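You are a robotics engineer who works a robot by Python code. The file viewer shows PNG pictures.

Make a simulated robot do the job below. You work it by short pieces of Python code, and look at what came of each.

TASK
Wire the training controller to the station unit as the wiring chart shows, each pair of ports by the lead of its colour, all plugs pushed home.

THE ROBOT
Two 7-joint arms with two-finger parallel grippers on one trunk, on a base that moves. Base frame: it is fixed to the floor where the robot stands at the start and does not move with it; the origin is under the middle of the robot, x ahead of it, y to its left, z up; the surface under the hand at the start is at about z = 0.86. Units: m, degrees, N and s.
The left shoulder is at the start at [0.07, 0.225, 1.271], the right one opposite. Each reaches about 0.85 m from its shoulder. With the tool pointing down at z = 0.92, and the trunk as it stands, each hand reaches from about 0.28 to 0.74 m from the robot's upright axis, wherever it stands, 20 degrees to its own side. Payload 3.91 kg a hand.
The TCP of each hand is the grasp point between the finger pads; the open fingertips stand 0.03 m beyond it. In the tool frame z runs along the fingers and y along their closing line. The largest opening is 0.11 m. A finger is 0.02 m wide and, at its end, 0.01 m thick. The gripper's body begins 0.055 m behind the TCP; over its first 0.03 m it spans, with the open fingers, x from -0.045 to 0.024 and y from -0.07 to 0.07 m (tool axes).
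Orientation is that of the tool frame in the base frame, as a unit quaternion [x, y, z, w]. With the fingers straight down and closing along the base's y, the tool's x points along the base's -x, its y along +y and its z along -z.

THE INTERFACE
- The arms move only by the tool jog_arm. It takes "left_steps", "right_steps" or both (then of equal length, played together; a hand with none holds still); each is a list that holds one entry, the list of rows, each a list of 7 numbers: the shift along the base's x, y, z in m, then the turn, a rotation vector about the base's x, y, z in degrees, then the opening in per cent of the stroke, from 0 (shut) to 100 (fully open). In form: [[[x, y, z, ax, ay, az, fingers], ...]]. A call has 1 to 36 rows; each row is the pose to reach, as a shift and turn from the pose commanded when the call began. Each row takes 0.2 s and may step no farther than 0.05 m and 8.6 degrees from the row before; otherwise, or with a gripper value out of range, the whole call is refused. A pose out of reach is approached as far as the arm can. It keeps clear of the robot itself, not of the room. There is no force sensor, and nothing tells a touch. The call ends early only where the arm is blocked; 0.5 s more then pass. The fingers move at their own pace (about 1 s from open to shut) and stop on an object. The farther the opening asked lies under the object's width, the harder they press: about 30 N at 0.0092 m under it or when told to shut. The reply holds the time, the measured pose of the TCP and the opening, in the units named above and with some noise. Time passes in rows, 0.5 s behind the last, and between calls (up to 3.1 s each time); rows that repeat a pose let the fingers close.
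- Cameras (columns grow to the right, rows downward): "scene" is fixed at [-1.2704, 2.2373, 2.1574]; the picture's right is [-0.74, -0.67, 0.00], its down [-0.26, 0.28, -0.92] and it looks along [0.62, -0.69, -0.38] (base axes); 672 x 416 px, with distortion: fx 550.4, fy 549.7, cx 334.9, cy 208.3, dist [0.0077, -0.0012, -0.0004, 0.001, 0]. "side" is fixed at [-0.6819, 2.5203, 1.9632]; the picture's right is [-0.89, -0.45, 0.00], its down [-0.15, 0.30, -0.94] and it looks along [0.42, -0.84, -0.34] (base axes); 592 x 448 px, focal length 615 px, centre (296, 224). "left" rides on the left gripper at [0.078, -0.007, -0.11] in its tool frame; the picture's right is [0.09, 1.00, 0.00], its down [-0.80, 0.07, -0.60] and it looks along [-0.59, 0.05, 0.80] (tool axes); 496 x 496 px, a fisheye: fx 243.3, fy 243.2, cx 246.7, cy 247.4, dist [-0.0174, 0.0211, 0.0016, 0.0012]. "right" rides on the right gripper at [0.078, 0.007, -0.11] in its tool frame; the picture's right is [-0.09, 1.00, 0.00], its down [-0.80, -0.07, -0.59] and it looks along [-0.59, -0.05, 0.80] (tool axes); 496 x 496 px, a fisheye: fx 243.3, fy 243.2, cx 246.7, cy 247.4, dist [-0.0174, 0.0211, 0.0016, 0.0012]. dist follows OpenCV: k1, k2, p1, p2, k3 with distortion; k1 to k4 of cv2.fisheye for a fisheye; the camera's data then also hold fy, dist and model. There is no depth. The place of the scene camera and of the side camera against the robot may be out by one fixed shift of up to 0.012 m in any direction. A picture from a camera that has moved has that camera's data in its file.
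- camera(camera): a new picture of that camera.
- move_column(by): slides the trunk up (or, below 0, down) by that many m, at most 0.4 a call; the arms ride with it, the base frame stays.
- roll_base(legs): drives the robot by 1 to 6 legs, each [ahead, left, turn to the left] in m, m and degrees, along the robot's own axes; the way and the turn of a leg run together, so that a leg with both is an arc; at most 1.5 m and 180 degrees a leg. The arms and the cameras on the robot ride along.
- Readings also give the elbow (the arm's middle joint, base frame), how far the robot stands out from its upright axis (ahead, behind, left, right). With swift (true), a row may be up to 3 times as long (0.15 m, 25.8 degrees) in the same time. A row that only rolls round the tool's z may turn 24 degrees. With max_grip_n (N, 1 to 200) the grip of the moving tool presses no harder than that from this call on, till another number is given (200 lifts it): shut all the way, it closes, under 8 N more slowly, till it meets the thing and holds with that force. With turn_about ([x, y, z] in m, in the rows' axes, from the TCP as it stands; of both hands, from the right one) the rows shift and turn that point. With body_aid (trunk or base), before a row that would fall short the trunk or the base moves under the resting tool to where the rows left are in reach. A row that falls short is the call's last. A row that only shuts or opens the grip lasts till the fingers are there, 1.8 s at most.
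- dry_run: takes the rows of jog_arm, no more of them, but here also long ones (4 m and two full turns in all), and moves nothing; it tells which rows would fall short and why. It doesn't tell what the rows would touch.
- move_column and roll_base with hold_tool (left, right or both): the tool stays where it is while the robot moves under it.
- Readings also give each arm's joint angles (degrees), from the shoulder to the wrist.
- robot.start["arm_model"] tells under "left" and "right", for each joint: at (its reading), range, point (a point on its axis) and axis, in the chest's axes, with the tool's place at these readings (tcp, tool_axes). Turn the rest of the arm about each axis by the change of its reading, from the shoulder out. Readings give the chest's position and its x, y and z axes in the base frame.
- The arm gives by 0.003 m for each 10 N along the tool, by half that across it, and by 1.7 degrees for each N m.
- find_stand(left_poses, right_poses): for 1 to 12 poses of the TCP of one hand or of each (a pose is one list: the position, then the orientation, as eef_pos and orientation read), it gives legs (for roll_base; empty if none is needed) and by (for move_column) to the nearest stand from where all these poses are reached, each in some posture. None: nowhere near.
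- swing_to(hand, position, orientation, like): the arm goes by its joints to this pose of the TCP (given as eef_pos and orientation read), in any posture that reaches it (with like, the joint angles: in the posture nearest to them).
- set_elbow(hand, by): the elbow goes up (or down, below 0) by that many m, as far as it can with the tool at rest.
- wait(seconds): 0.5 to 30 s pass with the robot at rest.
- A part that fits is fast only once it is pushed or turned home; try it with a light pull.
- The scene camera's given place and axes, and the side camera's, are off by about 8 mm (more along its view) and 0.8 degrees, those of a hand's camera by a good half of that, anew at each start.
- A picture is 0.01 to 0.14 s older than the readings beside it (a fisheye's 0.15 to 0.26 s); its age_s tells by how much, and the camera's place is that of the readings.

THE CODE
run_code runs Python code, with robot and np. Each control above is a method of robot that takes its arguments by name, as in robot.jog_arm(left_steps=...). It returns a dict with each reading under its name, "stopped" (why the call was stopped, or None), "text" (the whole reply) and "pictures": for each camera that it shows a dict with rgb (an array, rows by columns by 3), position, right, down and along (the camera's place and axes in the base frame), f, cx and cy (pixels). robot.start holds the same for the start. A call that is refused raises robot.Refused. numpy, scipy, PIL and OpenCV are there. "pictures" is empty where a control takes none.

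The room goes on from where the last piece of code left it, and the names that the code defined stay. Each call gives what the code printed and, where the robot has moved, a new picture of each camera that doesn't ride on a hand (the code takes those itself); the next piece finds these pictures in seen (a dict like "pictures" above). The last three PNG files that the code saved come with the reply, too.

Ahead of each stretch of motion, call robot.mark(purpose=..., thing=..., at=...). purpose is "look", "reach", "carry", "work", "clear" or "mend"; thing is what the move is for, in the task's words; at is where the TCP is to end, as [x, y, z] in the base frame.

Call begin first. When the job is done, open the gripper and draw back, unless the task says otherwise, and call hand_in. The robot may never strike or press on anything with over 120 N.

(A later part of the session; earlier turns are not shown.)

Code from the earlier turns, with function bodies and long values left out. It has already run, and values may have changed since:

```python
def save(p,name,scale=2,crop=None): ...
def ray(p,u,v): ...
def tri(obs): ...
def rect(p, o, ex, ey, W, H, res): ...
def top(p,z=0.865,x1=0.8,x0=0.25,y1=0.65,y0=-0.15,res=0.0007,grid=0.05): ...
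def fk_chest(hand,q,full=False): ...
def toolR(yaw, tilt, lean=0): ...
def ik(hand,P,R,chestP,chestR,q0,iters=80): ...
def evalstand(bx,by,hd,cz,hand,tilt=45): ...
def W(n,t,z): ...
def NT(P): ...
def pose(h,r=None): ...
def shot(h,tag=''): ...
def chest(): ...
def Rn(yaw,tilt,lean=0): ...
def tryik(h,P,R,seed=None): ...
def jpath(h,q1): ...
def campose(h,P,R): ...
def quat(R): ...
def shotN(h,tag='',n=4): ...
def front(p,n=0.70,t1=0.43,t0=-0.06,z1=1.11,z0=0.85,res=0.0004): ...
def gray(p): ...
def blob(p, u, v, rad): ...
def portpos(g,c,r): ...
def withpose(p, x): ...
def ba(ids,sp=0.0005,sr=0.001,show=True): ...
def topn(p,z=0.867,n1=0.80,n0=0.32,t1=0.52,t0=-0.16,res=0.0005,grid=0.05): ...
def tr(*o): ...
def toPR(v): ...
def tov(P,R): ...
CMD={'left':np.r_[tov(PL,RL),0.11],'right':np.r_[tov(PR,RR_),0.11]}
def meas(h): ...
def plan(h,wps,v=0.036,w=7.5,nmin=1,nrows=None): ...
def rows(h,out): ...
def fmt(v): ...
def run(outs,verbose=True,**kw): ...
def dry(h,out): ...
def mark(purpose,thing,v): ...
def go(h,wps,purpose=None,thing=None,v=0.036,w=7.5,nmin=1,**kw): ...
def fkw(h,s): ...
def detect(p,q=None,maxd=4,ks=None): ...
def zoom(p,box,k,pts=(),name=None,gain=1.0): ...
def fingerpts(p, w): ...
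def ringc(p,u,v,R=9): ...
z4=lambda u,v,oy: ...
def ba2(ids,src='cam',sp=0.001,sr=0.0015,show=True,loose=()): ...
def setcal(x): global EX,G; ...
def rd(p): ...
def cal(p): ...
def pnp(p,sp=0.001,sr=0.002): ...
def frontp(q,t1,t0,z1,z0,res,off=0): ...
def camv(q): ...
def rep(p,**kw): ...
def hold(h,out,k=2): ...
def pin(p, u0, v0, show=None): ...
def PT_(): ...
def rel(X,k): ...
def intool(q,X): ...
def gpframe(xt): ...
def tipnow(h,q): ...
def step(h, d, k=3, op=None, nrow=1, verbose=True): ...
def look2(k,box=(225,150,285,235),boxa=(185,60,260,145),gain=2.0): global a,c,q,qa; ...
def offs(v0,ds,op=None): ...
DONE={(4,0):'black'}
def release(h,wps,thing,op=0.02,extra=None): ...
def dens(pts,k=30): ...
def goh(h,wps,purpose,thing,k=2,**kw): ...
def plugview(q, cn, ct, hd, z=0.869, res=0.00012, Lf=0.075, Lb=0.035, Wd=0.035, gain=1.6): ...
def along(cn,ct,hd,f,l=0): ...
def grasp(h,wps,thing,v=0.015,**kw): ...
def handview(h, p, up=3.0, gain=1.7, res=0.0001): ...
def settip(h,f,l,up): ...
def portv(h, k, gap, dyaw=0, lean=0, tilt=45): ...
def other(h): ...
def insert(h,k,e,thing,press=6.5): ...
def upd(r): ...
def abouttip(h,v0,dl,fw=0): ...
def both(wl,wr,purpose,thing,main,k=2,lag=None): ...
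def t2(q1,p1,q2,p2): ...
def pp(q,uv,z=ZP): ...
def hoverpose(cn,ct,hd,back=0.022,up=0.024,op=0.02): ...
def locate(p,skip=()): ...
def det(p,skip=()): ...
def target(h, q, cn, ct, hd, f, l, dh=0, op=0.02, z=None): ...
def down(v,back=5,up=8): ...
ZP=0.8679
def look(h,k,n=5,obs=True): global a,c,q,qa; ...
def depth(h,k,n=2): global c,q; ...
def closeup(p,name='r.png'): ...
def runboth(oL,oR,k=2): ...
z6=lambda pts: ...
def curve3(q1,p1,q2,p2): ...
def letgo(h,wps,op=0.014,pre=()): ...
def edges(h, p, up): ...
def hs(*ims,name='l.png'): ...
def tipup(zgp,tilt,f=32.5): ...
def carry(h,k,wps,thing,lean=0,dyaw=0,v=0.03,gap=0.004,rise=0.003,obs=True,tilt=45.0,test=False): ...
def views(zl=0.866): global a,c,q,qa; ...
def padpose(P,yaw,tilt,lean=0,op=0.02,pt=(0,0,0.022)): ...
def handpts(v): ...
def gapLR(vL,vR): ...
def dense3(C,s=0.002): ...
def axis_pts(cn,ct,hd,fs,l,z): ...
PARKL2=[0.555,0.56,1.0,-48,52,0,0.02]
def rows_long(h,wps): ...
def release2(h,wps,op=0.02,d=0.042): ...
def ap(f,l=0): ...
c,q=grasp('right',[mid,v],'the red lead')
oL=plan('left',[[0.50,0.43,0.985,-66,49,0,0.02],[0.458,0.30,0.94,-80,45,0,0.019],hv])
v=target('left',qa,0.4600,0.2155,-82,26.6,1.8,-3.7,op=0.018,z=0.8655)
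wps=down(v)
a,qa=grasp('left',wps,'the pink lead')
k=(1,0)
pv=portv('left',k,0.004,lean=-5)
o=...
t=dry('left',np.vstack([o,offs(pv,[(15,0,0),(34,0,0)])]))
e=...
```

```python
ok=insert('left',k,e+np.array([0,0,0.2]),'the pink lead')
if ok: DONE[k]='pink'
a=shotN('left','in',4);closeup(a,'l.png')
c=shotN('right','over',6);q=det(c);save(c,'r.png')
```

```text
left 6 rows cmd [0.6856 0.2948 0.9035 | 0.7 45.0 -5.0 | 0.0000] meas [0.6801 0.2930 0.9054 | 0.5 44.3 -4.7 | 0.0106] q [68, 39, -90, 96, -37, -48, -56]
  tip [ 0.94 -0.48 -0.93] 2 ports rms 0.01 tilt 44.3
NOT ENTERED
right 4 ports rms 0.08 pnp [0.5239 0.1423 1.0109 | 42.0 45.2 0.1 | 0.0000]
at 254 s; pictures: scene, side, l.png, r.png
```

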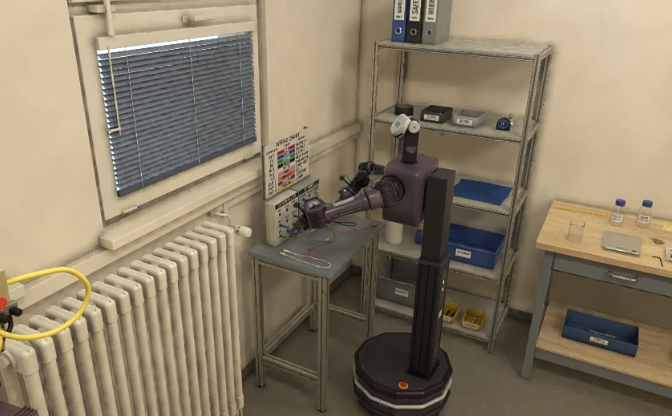

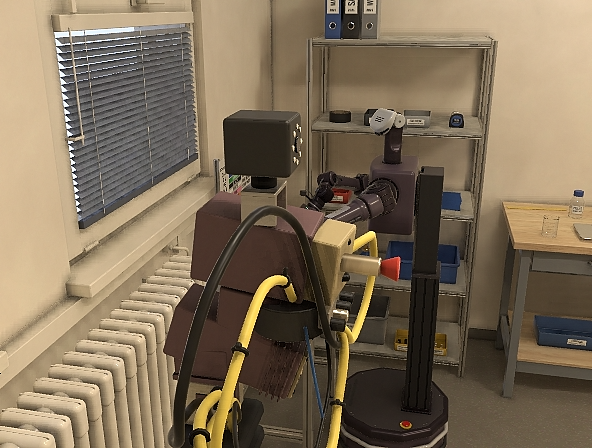

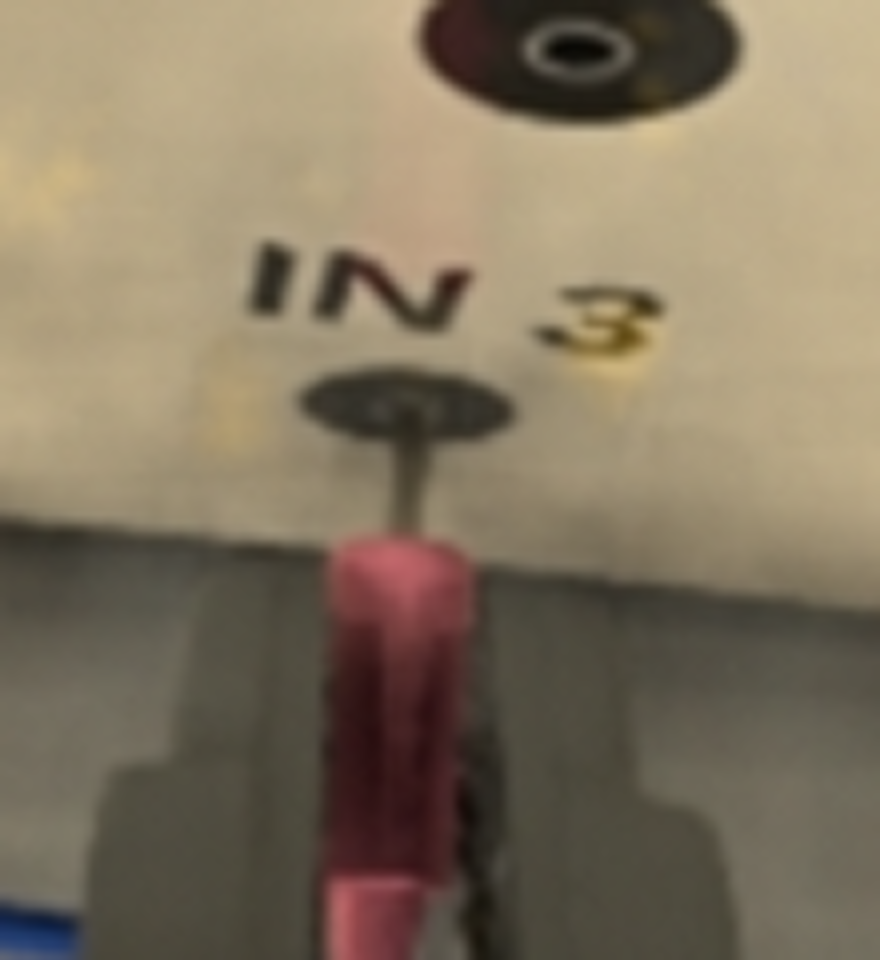

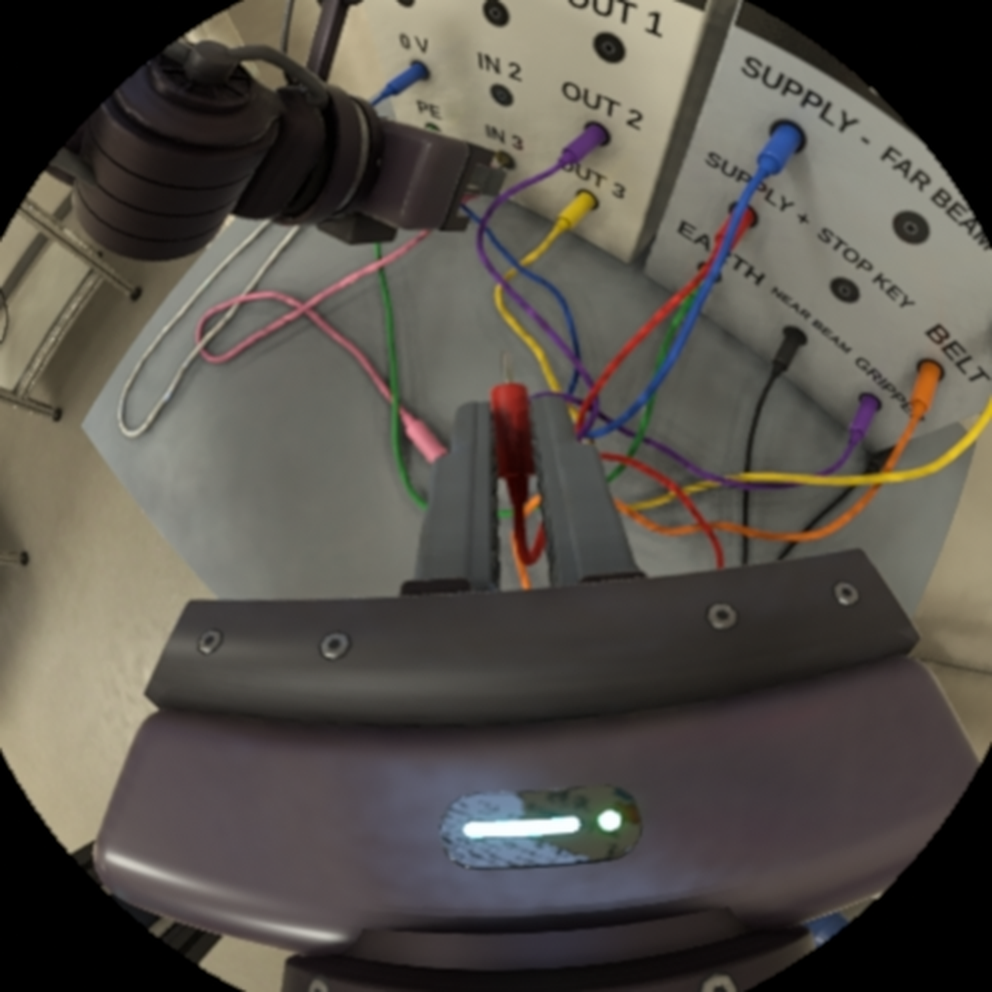

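```python
e1=depth('left',k,4)
o=offs(CMD['left'],[(-6.5,0.2,0.5),(-8.2,0.4,1.0)]);mark('mend','the pink lead',offs(o[-1],[(15.5,0,0)])[0]);run({'left':hold('left',o,2)})
e=look('left',k)
```

```text
tip [ 0.94 -0.47 -0.93] 2 ports rms 0.01 tilt 44.3
left 4 rows cmd [0.6774 0.2951 0.9045 | 0.7 45.0 -5.0 | 0.0000] meas [0.6771 0.2948 0.9057 | 0.4 44.7 -4.9 | 0.0106] q [68, 40, -90, 98, -36, -49, -56]
tip [-1.84  0.33  0.59] [0.6778 0.2944 0.9055 | 0.4 44.7 -5.0 | 0.0000] 2 ports rms 0.01
obs box 207 35 4 ports rms 0.07 1 mm up = px [-0.4 -4.9]
at 255 s; pictures: scene, side, r.png
```

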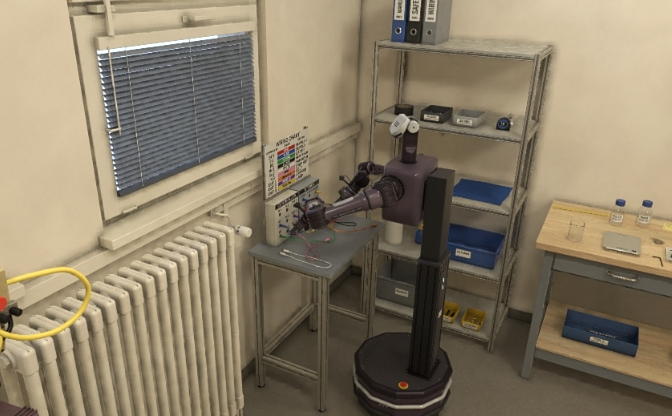

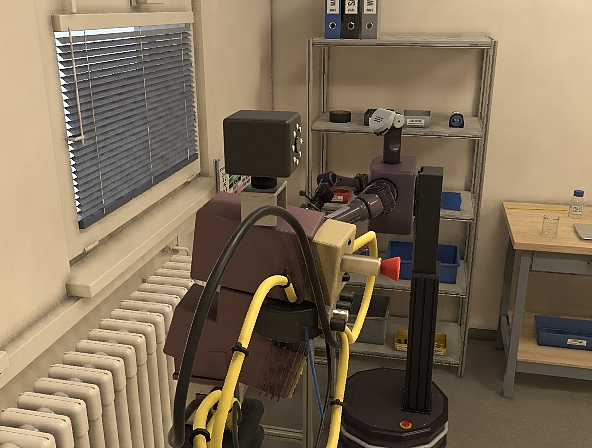

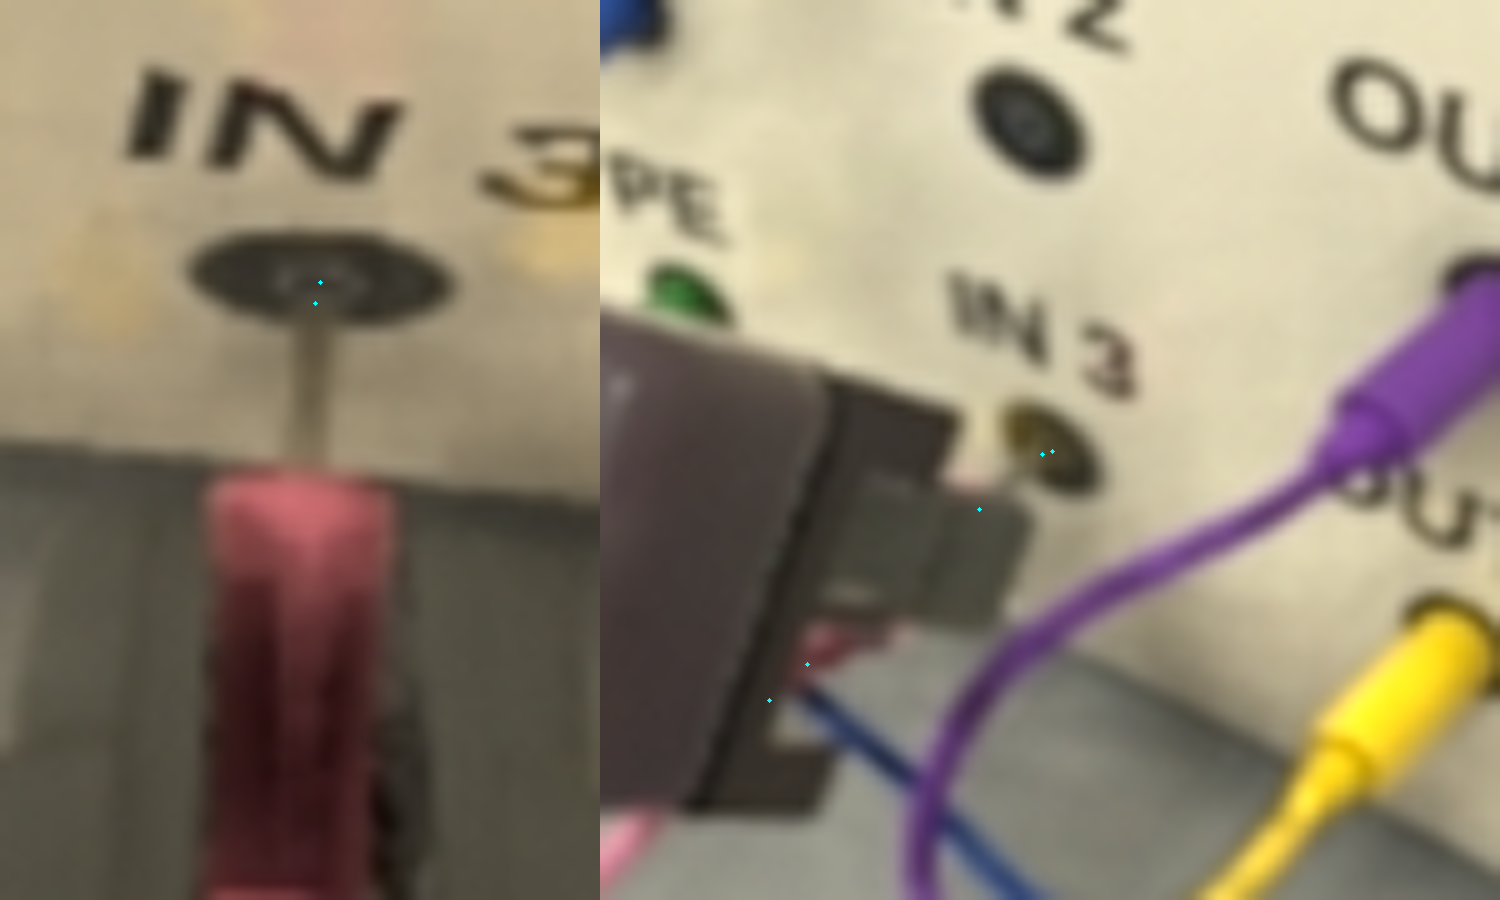

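```python
ok=insert('left',k,np.array([e[0],0,0]),'the pink lead')
if ok: DONE[k]='pink'
a=shotN('left','in',4);closeup(a,'l.png')
c=shotN('right','over',6);q=det(c);save(c,'r.png')
```

```text
left 5 rows cmd [0.6863 0.2952 0.9045 | 0.7 45.0 -5.0 | 0.0000] meas [0.6826 0.2940 0.9058 | 0.4 44.5 -4.8 | 0.0106] q [68, 39, -89, 96, -36, -48, -57]
  tip [3.53 0.16 0.03] 2 ports rms 0.01 tilt 44.5
left 5 rows cmd [0.7001 0.2953 0.9045 | 0.7 45.0 -5.0 | 0.0000] meas [0.6924 0.2939 0.9063 | 0.3 44.2 -4.8 | 0.0106] q [68, 38, -89, 93, -37, -46, -58]
  tip [ 1.393e+01 -1.000e-02 -1.000e-02] 2 ports rms 0.01 tilt 44.2
left 3 rows cmd [0.6916 0.2952 0.9045 | 0.7 45.0 -5.0 | 0.0000] meas [0.6924 0.2938 0.9062 | 0.3 44.7 -4.8 | 0.0106] q [68, 38, -89, 95, -36, -47, -58]
  tip [14.12 -0.06  0.51] 2 ports rms 0.03 tilt 44.7
holds
right 4 ports rms 0.08 pnp [0.5265 0.1415 1.0096 | 42.0 45.2 0.2 | 0.0000]
at 258 s; pictures: scene, side, l.png, r.png
```

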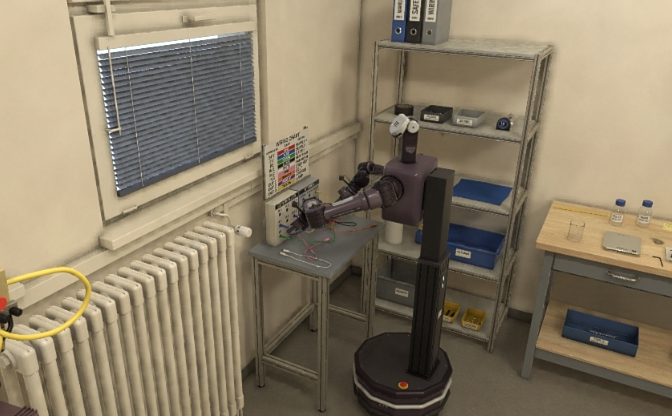

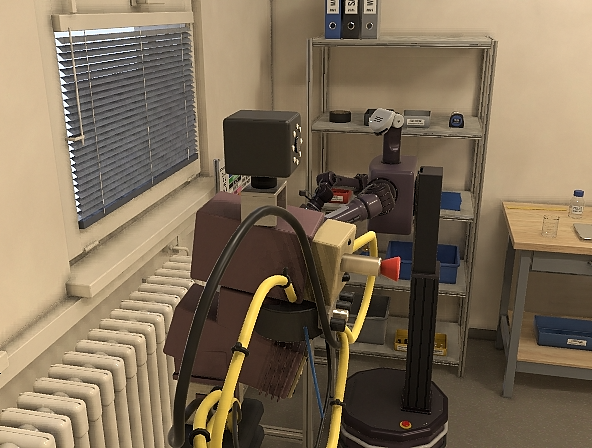

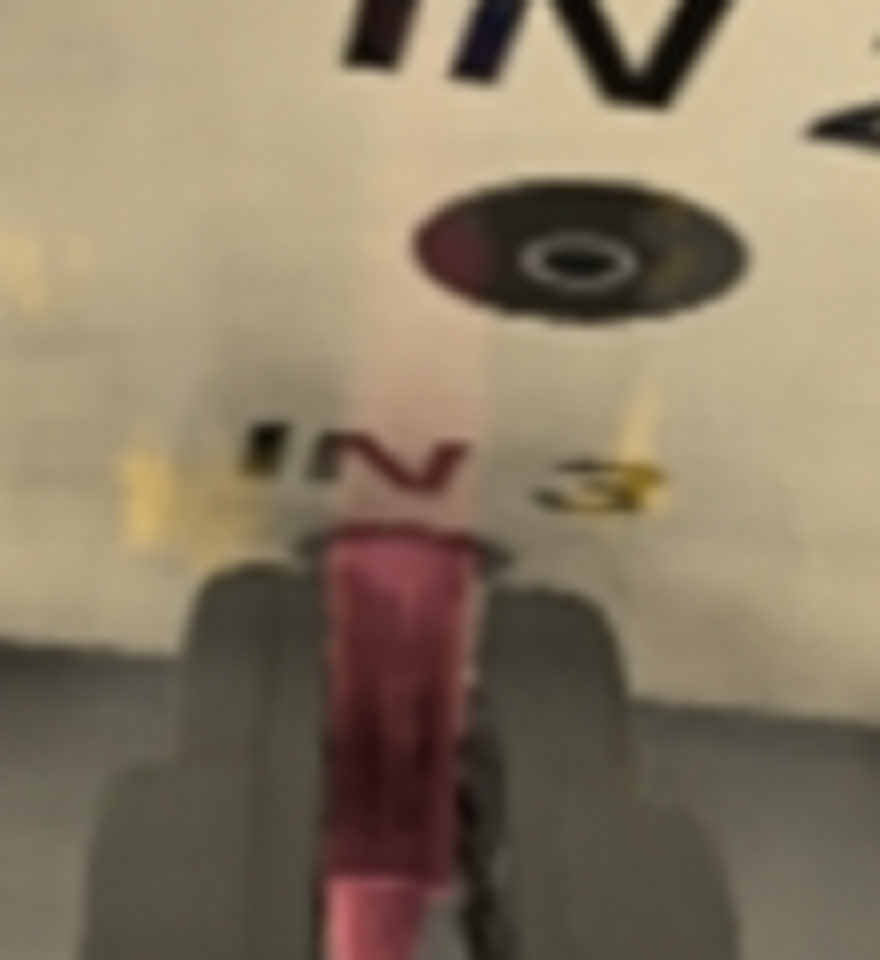

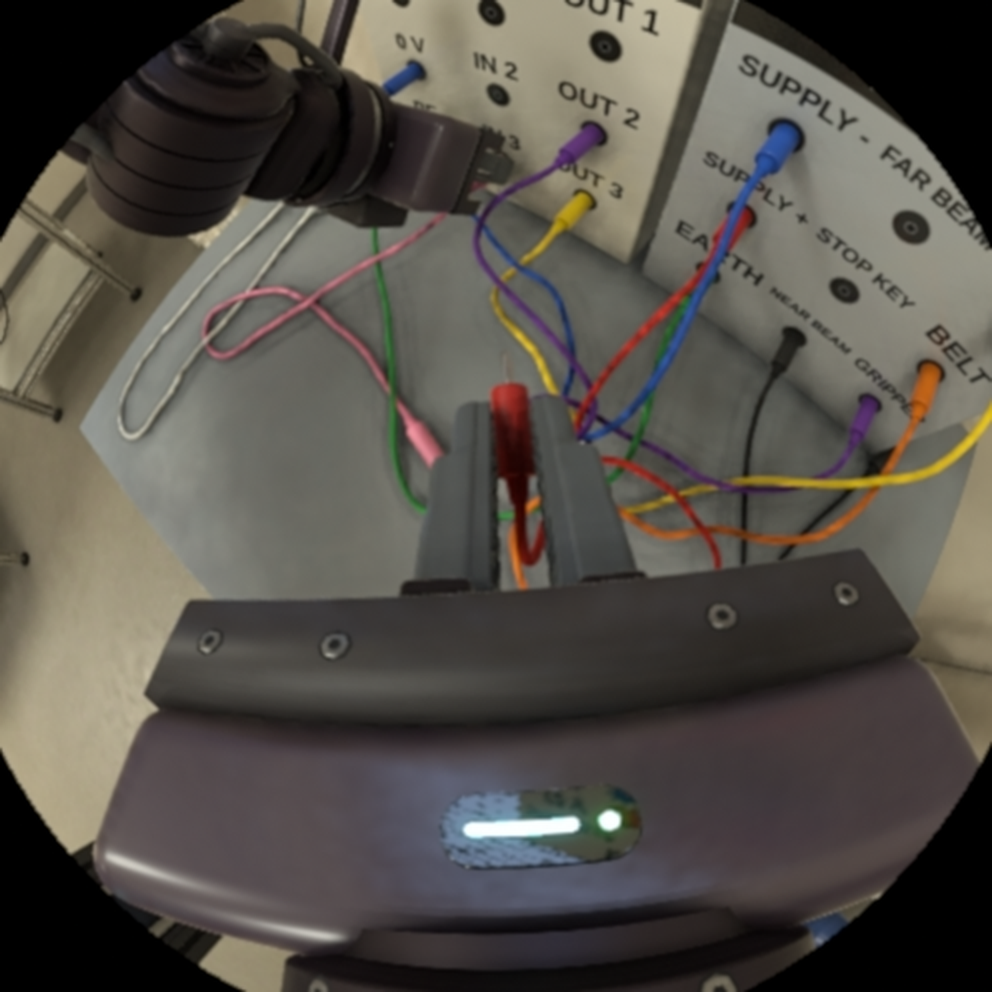

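```python
hv=hoverpose(0.631,0.426,0,back=0.026,up=0.028,op=0.019)
oL=release2('left',[[0.615,0.33,0.955,0,45,-2,0.019],[0.592,0.405,0.935,0,45,0,0.019],hv],op=0.018)
print(len(oL),dry('left',oL))
mark('clear','the pink lead',oL[4]);run({'left':oL[:5]})
mark('reach','the white lead',oL[-1]);run({'left':hold('left',oL[5:],2)})
views();hs(plugview(qa,0.631,0.426,0,z=ZP,Lf=0.05,Wd=0.045),name='p.png')
```

```text
12 every row is in reach
left 5 rows cmd [0.6622 0.2977 0.9379 | 0.7 45.0 -5.0 | 0.0180] meas [0.6621 0.2972 0.9399 | 0.6 44.7 -4.8 | 0.0177] q [69, 42, -85, 104, -45, -50, -51]
left 9 rows cmd [0.6050 0.4260 0.8940 | 0.0 45.0 0.0 | 0.0190] meas [0.6048 0.4238 0.8953 | -0.0 45.0 0.1 | 0.0188] q [64, 66, -94, 115, -23, -47, -72]
left 1 ports rms 0.00 pnp [0.6055 0.4252 0.8946 | -0.0 45.0 0.1 | 0.0000]
right 4 ports rms 0.07 pnp [0.5247 0.1424 1.0100 | 42.0 45.2 0.1 | 0.0000]
at 262 s; pictures: scene, side, l.png, r.png, p.png
```

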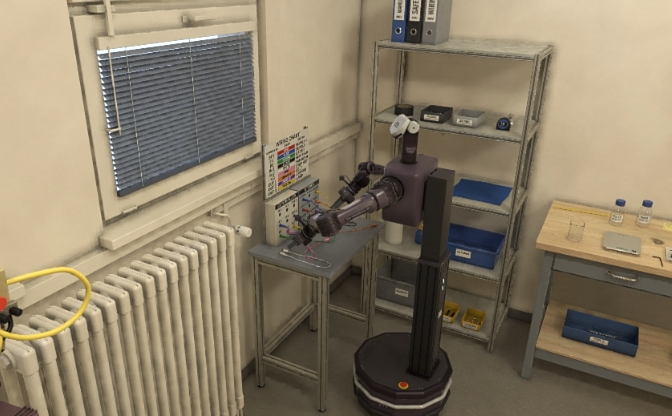

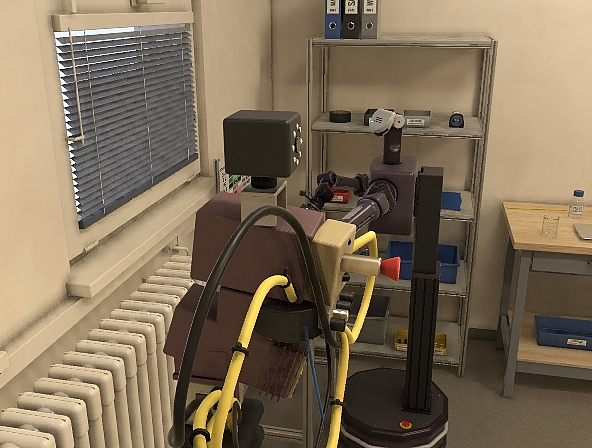

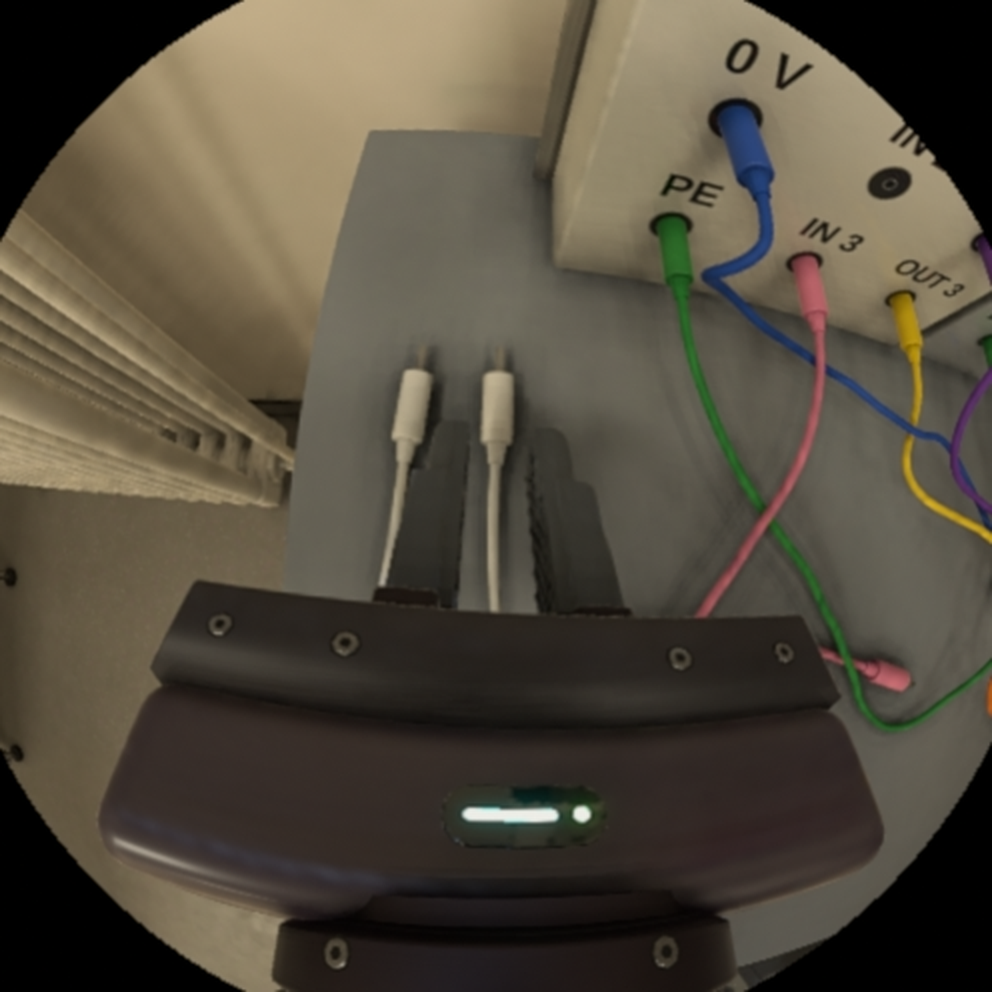

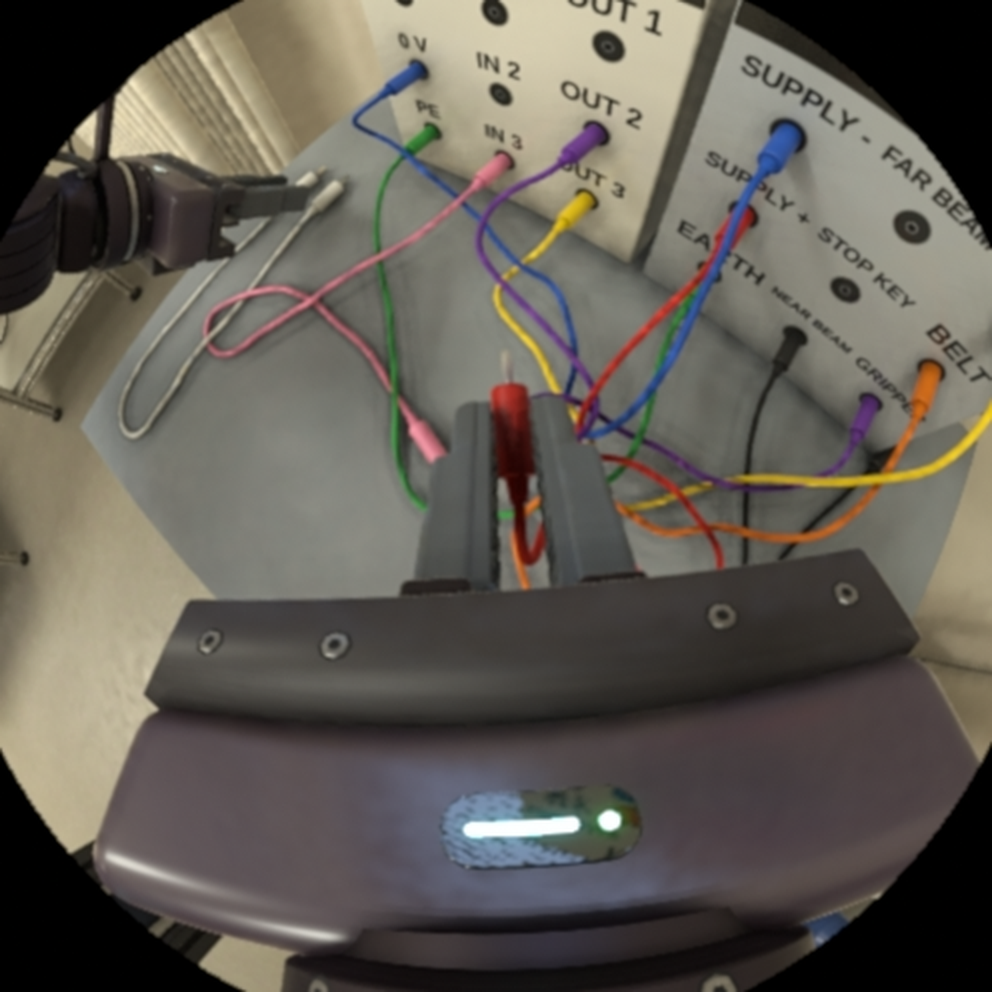

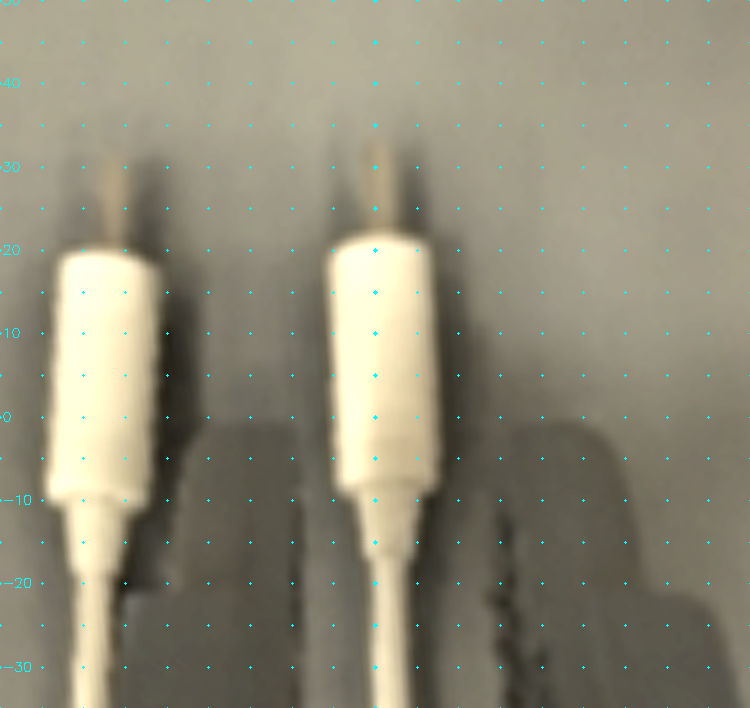

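```python
v=target('left',qa,0.631,0.426,0,33.9,-1.3,1.8,op=0.018,z=0.8655);print(fmt(v))
wps=down(v);o=plan('left',wps,v=0.015,nmin=4);print(dry('left',o))
a,qa=grasp('left',wps,'the white lead')
hs(handview('left',a,1.8,gain=1.3),name='r.png')
```

```text
[0.6315 0.4253 0.8655 | 1.8 45.0 0.0 | 0.0180]
every row is in reach
left 7 rows cmd [0.6315 0.4253 0.8655 | 1.8 45.0 0.0 | 0.0000] meas [0.6323 0.4224 0.8667 | 1.8 44.7 0.2 | 0.0107] q [64, 60, -96, 107, -20, -46, -72]
left 0 ports rms 0.00 pnp [0.6323 0.4225 0.8667 | 1.8 44.7 0.1 | 0.0000]
at 264 s; pictures: scene, side, r.png
```

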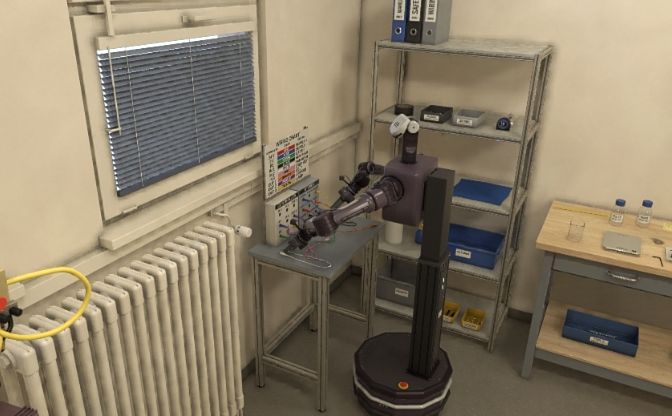

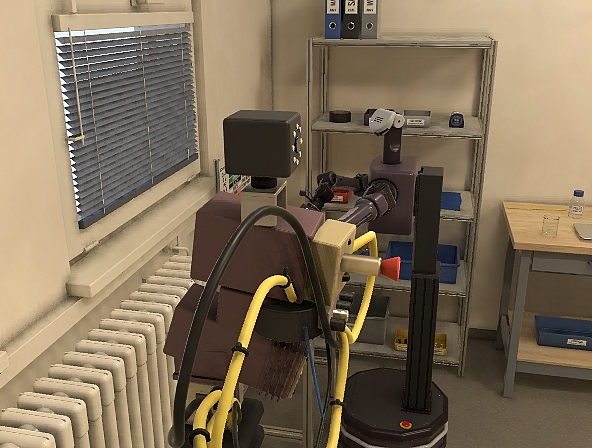

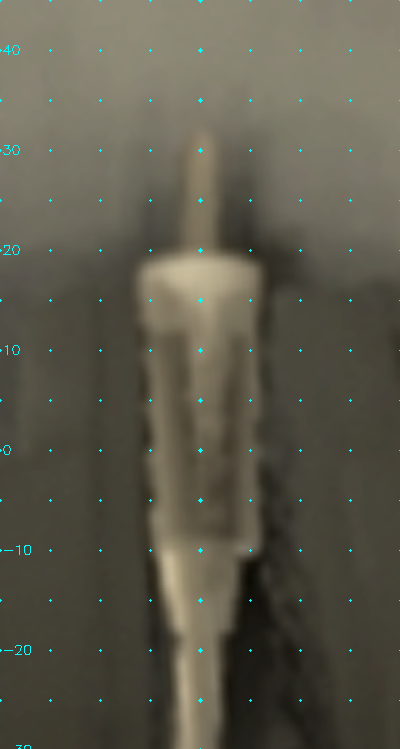

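```python
settip('left',31.9,-0.1,1.8)
k=(1,1)
e=carry('left',k,[[0.622,0.421,0.90,0,45,0,0],[0.598,0.378,0.955,-5,45,0,0],[0.606,0.315,0.974,-3,45,0,0]],'the white lead',v=0.028)
print(e)
```

```text
11 every row is in reach
left 13 rows cmd [0.6754 0.2941 0.9648 | 0.7 45.0 0.0 | 0.0000] meas [0.6745 0.2919 0.9649 | 0.8 44.9 0.0 | 0.0107] q [73, 37, -84, 101, -57, -52, -45]
tip [-4.62 -1.6   0.12] [0.6748 0.2925 0.9650 | 0.7 44.9 -0.1 | 0.0000] 4 ports rms 0.09
obs box 204 2 3 ports rms 0.05 1 mm up = px [-0.5 -6.1]
[-4.62 -1.6   0.12]
at 268 s; pictures: scene, side, r.png, l.png
```

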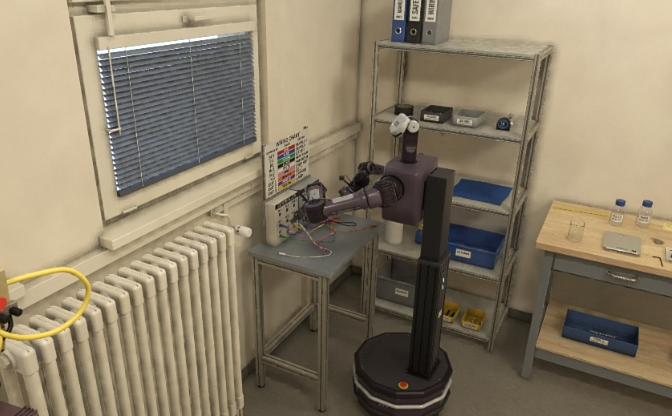

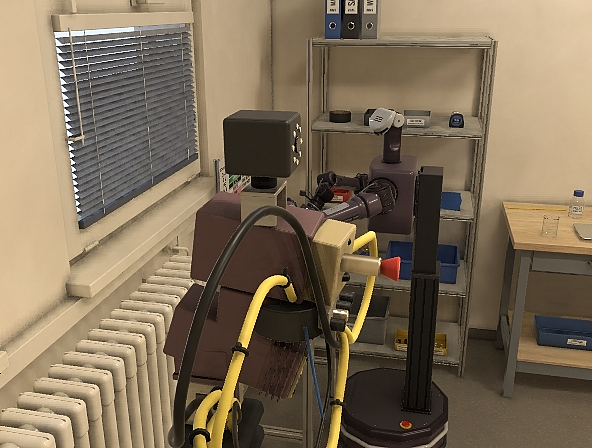

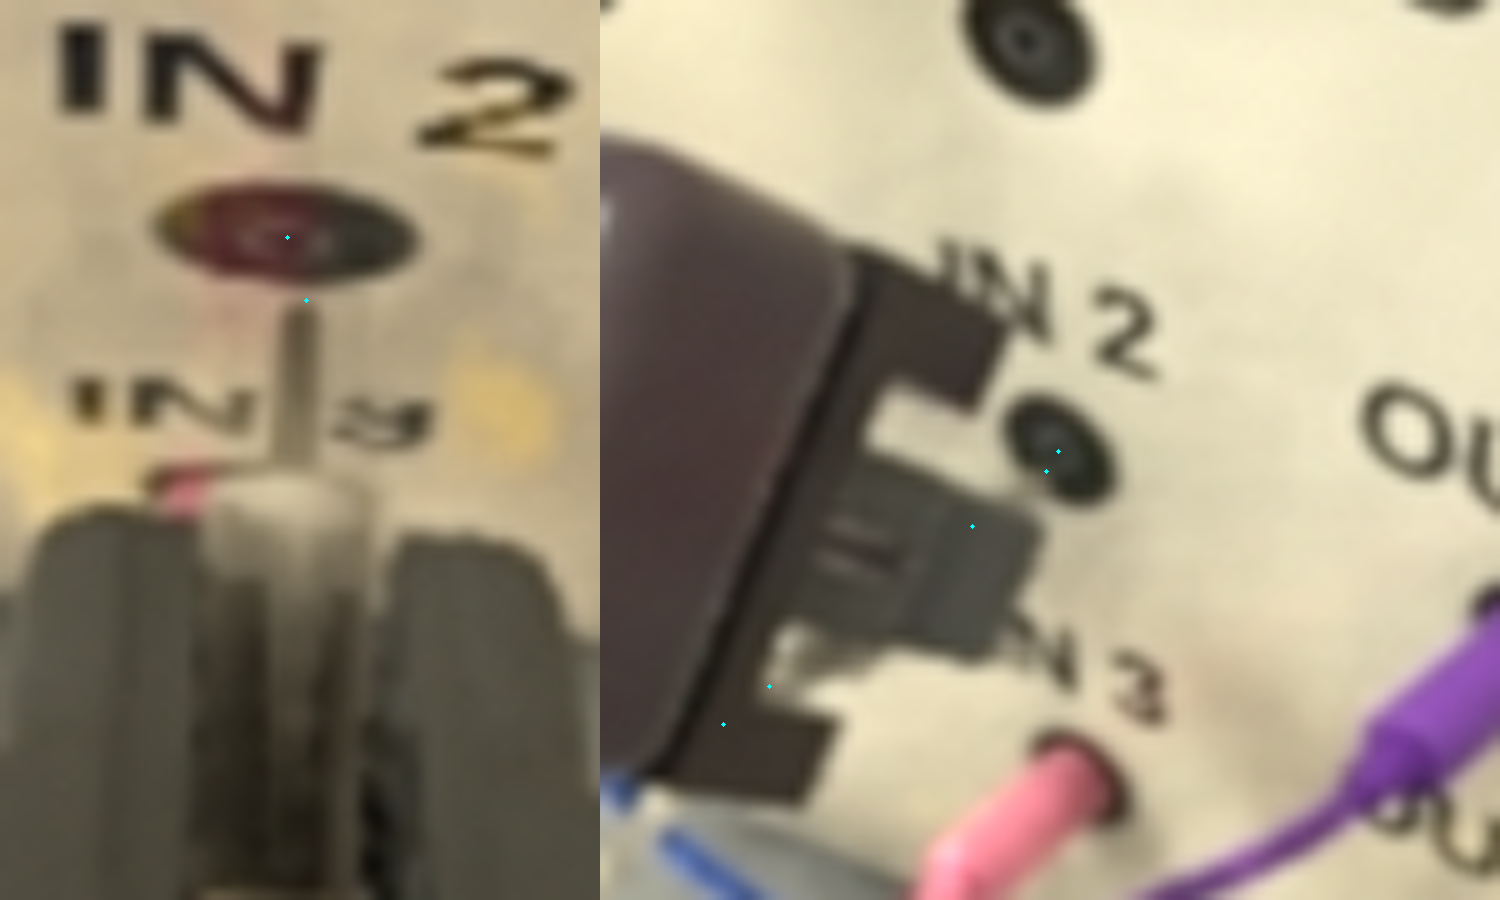

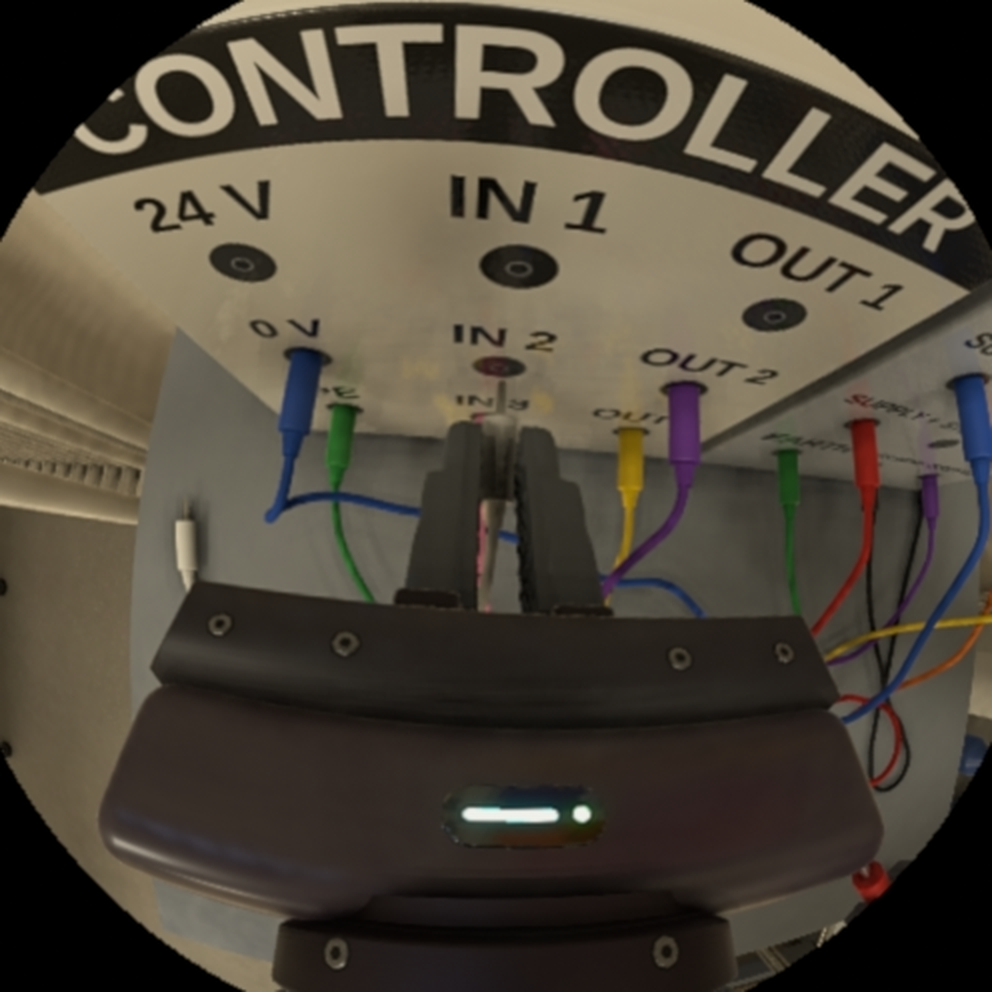

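```python
def align_insert(h,k,e,thing,col,aim=(0.1,0.4),tol=0.9):
    aim=np.array([0,*aim]);d=e-aim
    if np.hypot(d[1],d[2])>0.8:
        o=offs(CMD[h],[(-e[0]-2.4,-d[1],-d[2])]);mark('work',thing,offs(o[0],[(16.7,0,0)])[0]);run({h:hold(h,o,2)})
        e=look(h,k,obs=False);d=e-aim
        if np.hypot(d[1],d[2])>1.3: print('OFF');return False
    ok=insert(h,k,d*np.array([1,0.7,0.7]),thing)
    if ok: DONE[k]=col
    return ok
ok=align_insert('left',k,e,'the white lead','white')
a=shotN('left','in',4);closeup(a,'l.png')
c=shotN('right','over',6);q=det(c);save(c,'r.png')
```

```text
left 3 rows cmd [0.6776 0.2958 0.9651 | 0.7 45.0 0.0 | 0.0000] meas [0.6782 0.2933 0.9659 | 0.8 44.9 0.0 | 0.0107] q [73, 37, -84, 100, -57, -52, -46]
tip [-1.65  0.76  0.83] [0.6778 0.2949 0.9657 | 0.7 44.9 -0.1 | 0.0000] 4 ports rms 0.08
left 5 rows cmd [0.6863 0.2954 0.9648 | 0.7 45.0 0.0 | 0.0000] meas [0.6836 0.2938 0.9654 | 0.6 44.8 0.0 | 0.0107] q [73, 37, -84, 98, -56, -51, -47]
  tip [ 3.64 -0.09  0.79] 4 ports rms 0.06 tilt 44.8
left 5 rows cmd [0.7001 0.2956 0.9648 | 0.7 45.0 0.0 | 0.0000] meas [0.6938 0.2943 0.9655 | 0.2 44.5 0.1 | 0.0107] q [74, 36, -84, 96, -55, -49, -49]
  tip [14.08 -0.14  0.62] 4 ports rms 0.09 tilt 44.5
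left 3 rows cmd [0.6916 0.2955 0.9648 | 0.7 45.0 0.0 | 0.0000] meas [0.6936 0.2943 0.9653 | 0.5 44.8 -0.1 | 0.0107] q [73, 36, -84, 97, -55, -50, -48]
  tip [14.15 -0.13  0.66] 4 ports rms 0.12 tilt 44.7
holds
right 3 ports rms 0.06 pnp [0.5257 0.1414 1.0095 | 41.9 45.2 0.1 | 0.0000]
at 271 s; pictures: scene, side, l.png, r.png
```

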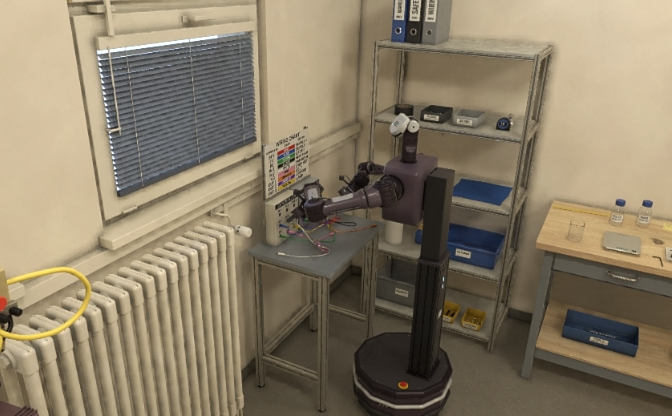

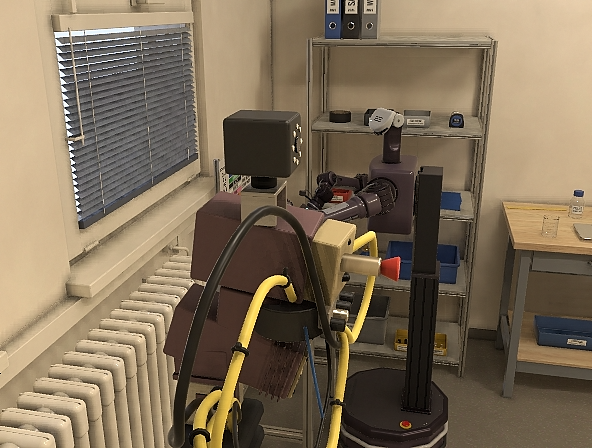

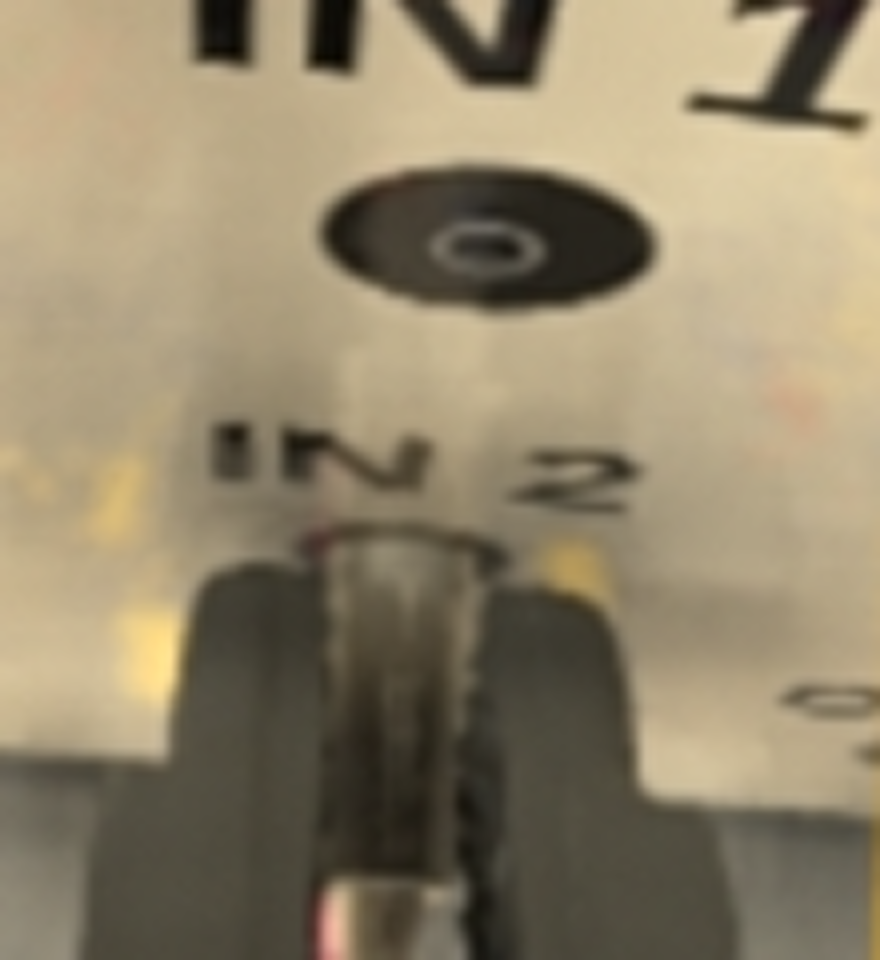

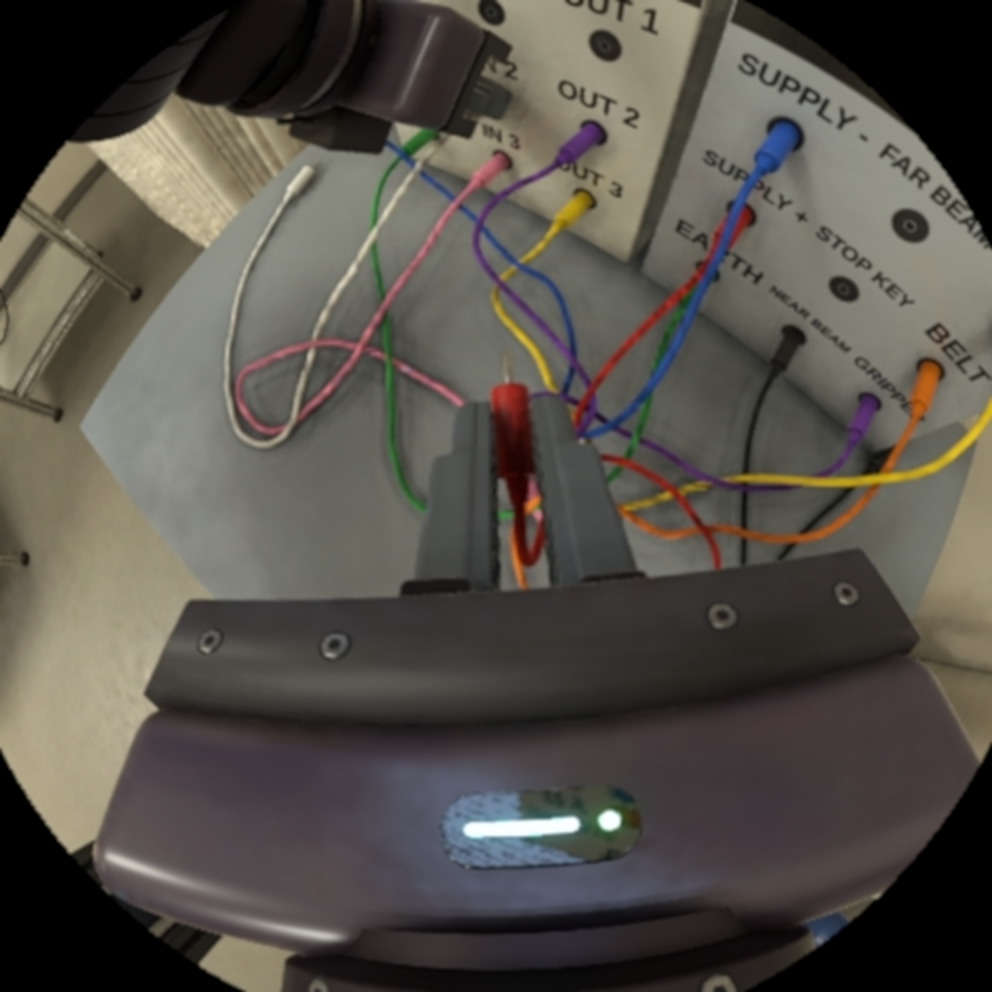

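```python
oL=release2('left',[[0.61,0.36,1.03,-12,47,0,0.02],[0.575,0.48,1.02,-36,51,0,0.02],PARKL2],op=0.019)
print(len(oL),dry('left',oL))
mark('clear','the white lead',oL[-1]);run({'left':hold('left',oL,1)})
a=shotN('left','over',6);qa=det(a);save(a,'r.png');zoom(a,(290,10,490,210),6,name='l.png',gain=1.4)
```

```text
15 every row is in reach
left 16 rows cmd [0.5550 0.5600 1.0000 | -48.0 52.0 0.0 | 0.0200] meas [0.5566 0.5584 0.9982 | -47.8 52.0 -0.1 | 0.0195] q [60, 96, -78, 105, -27, 29, -118]
left 4 ports rms 0.05 pnp [0.5562 0.5605 0.9994 | -48.0 52.0 -0.1 | 0.0000]
at 275 s; pictures: scene, side, r.png, l.png
```

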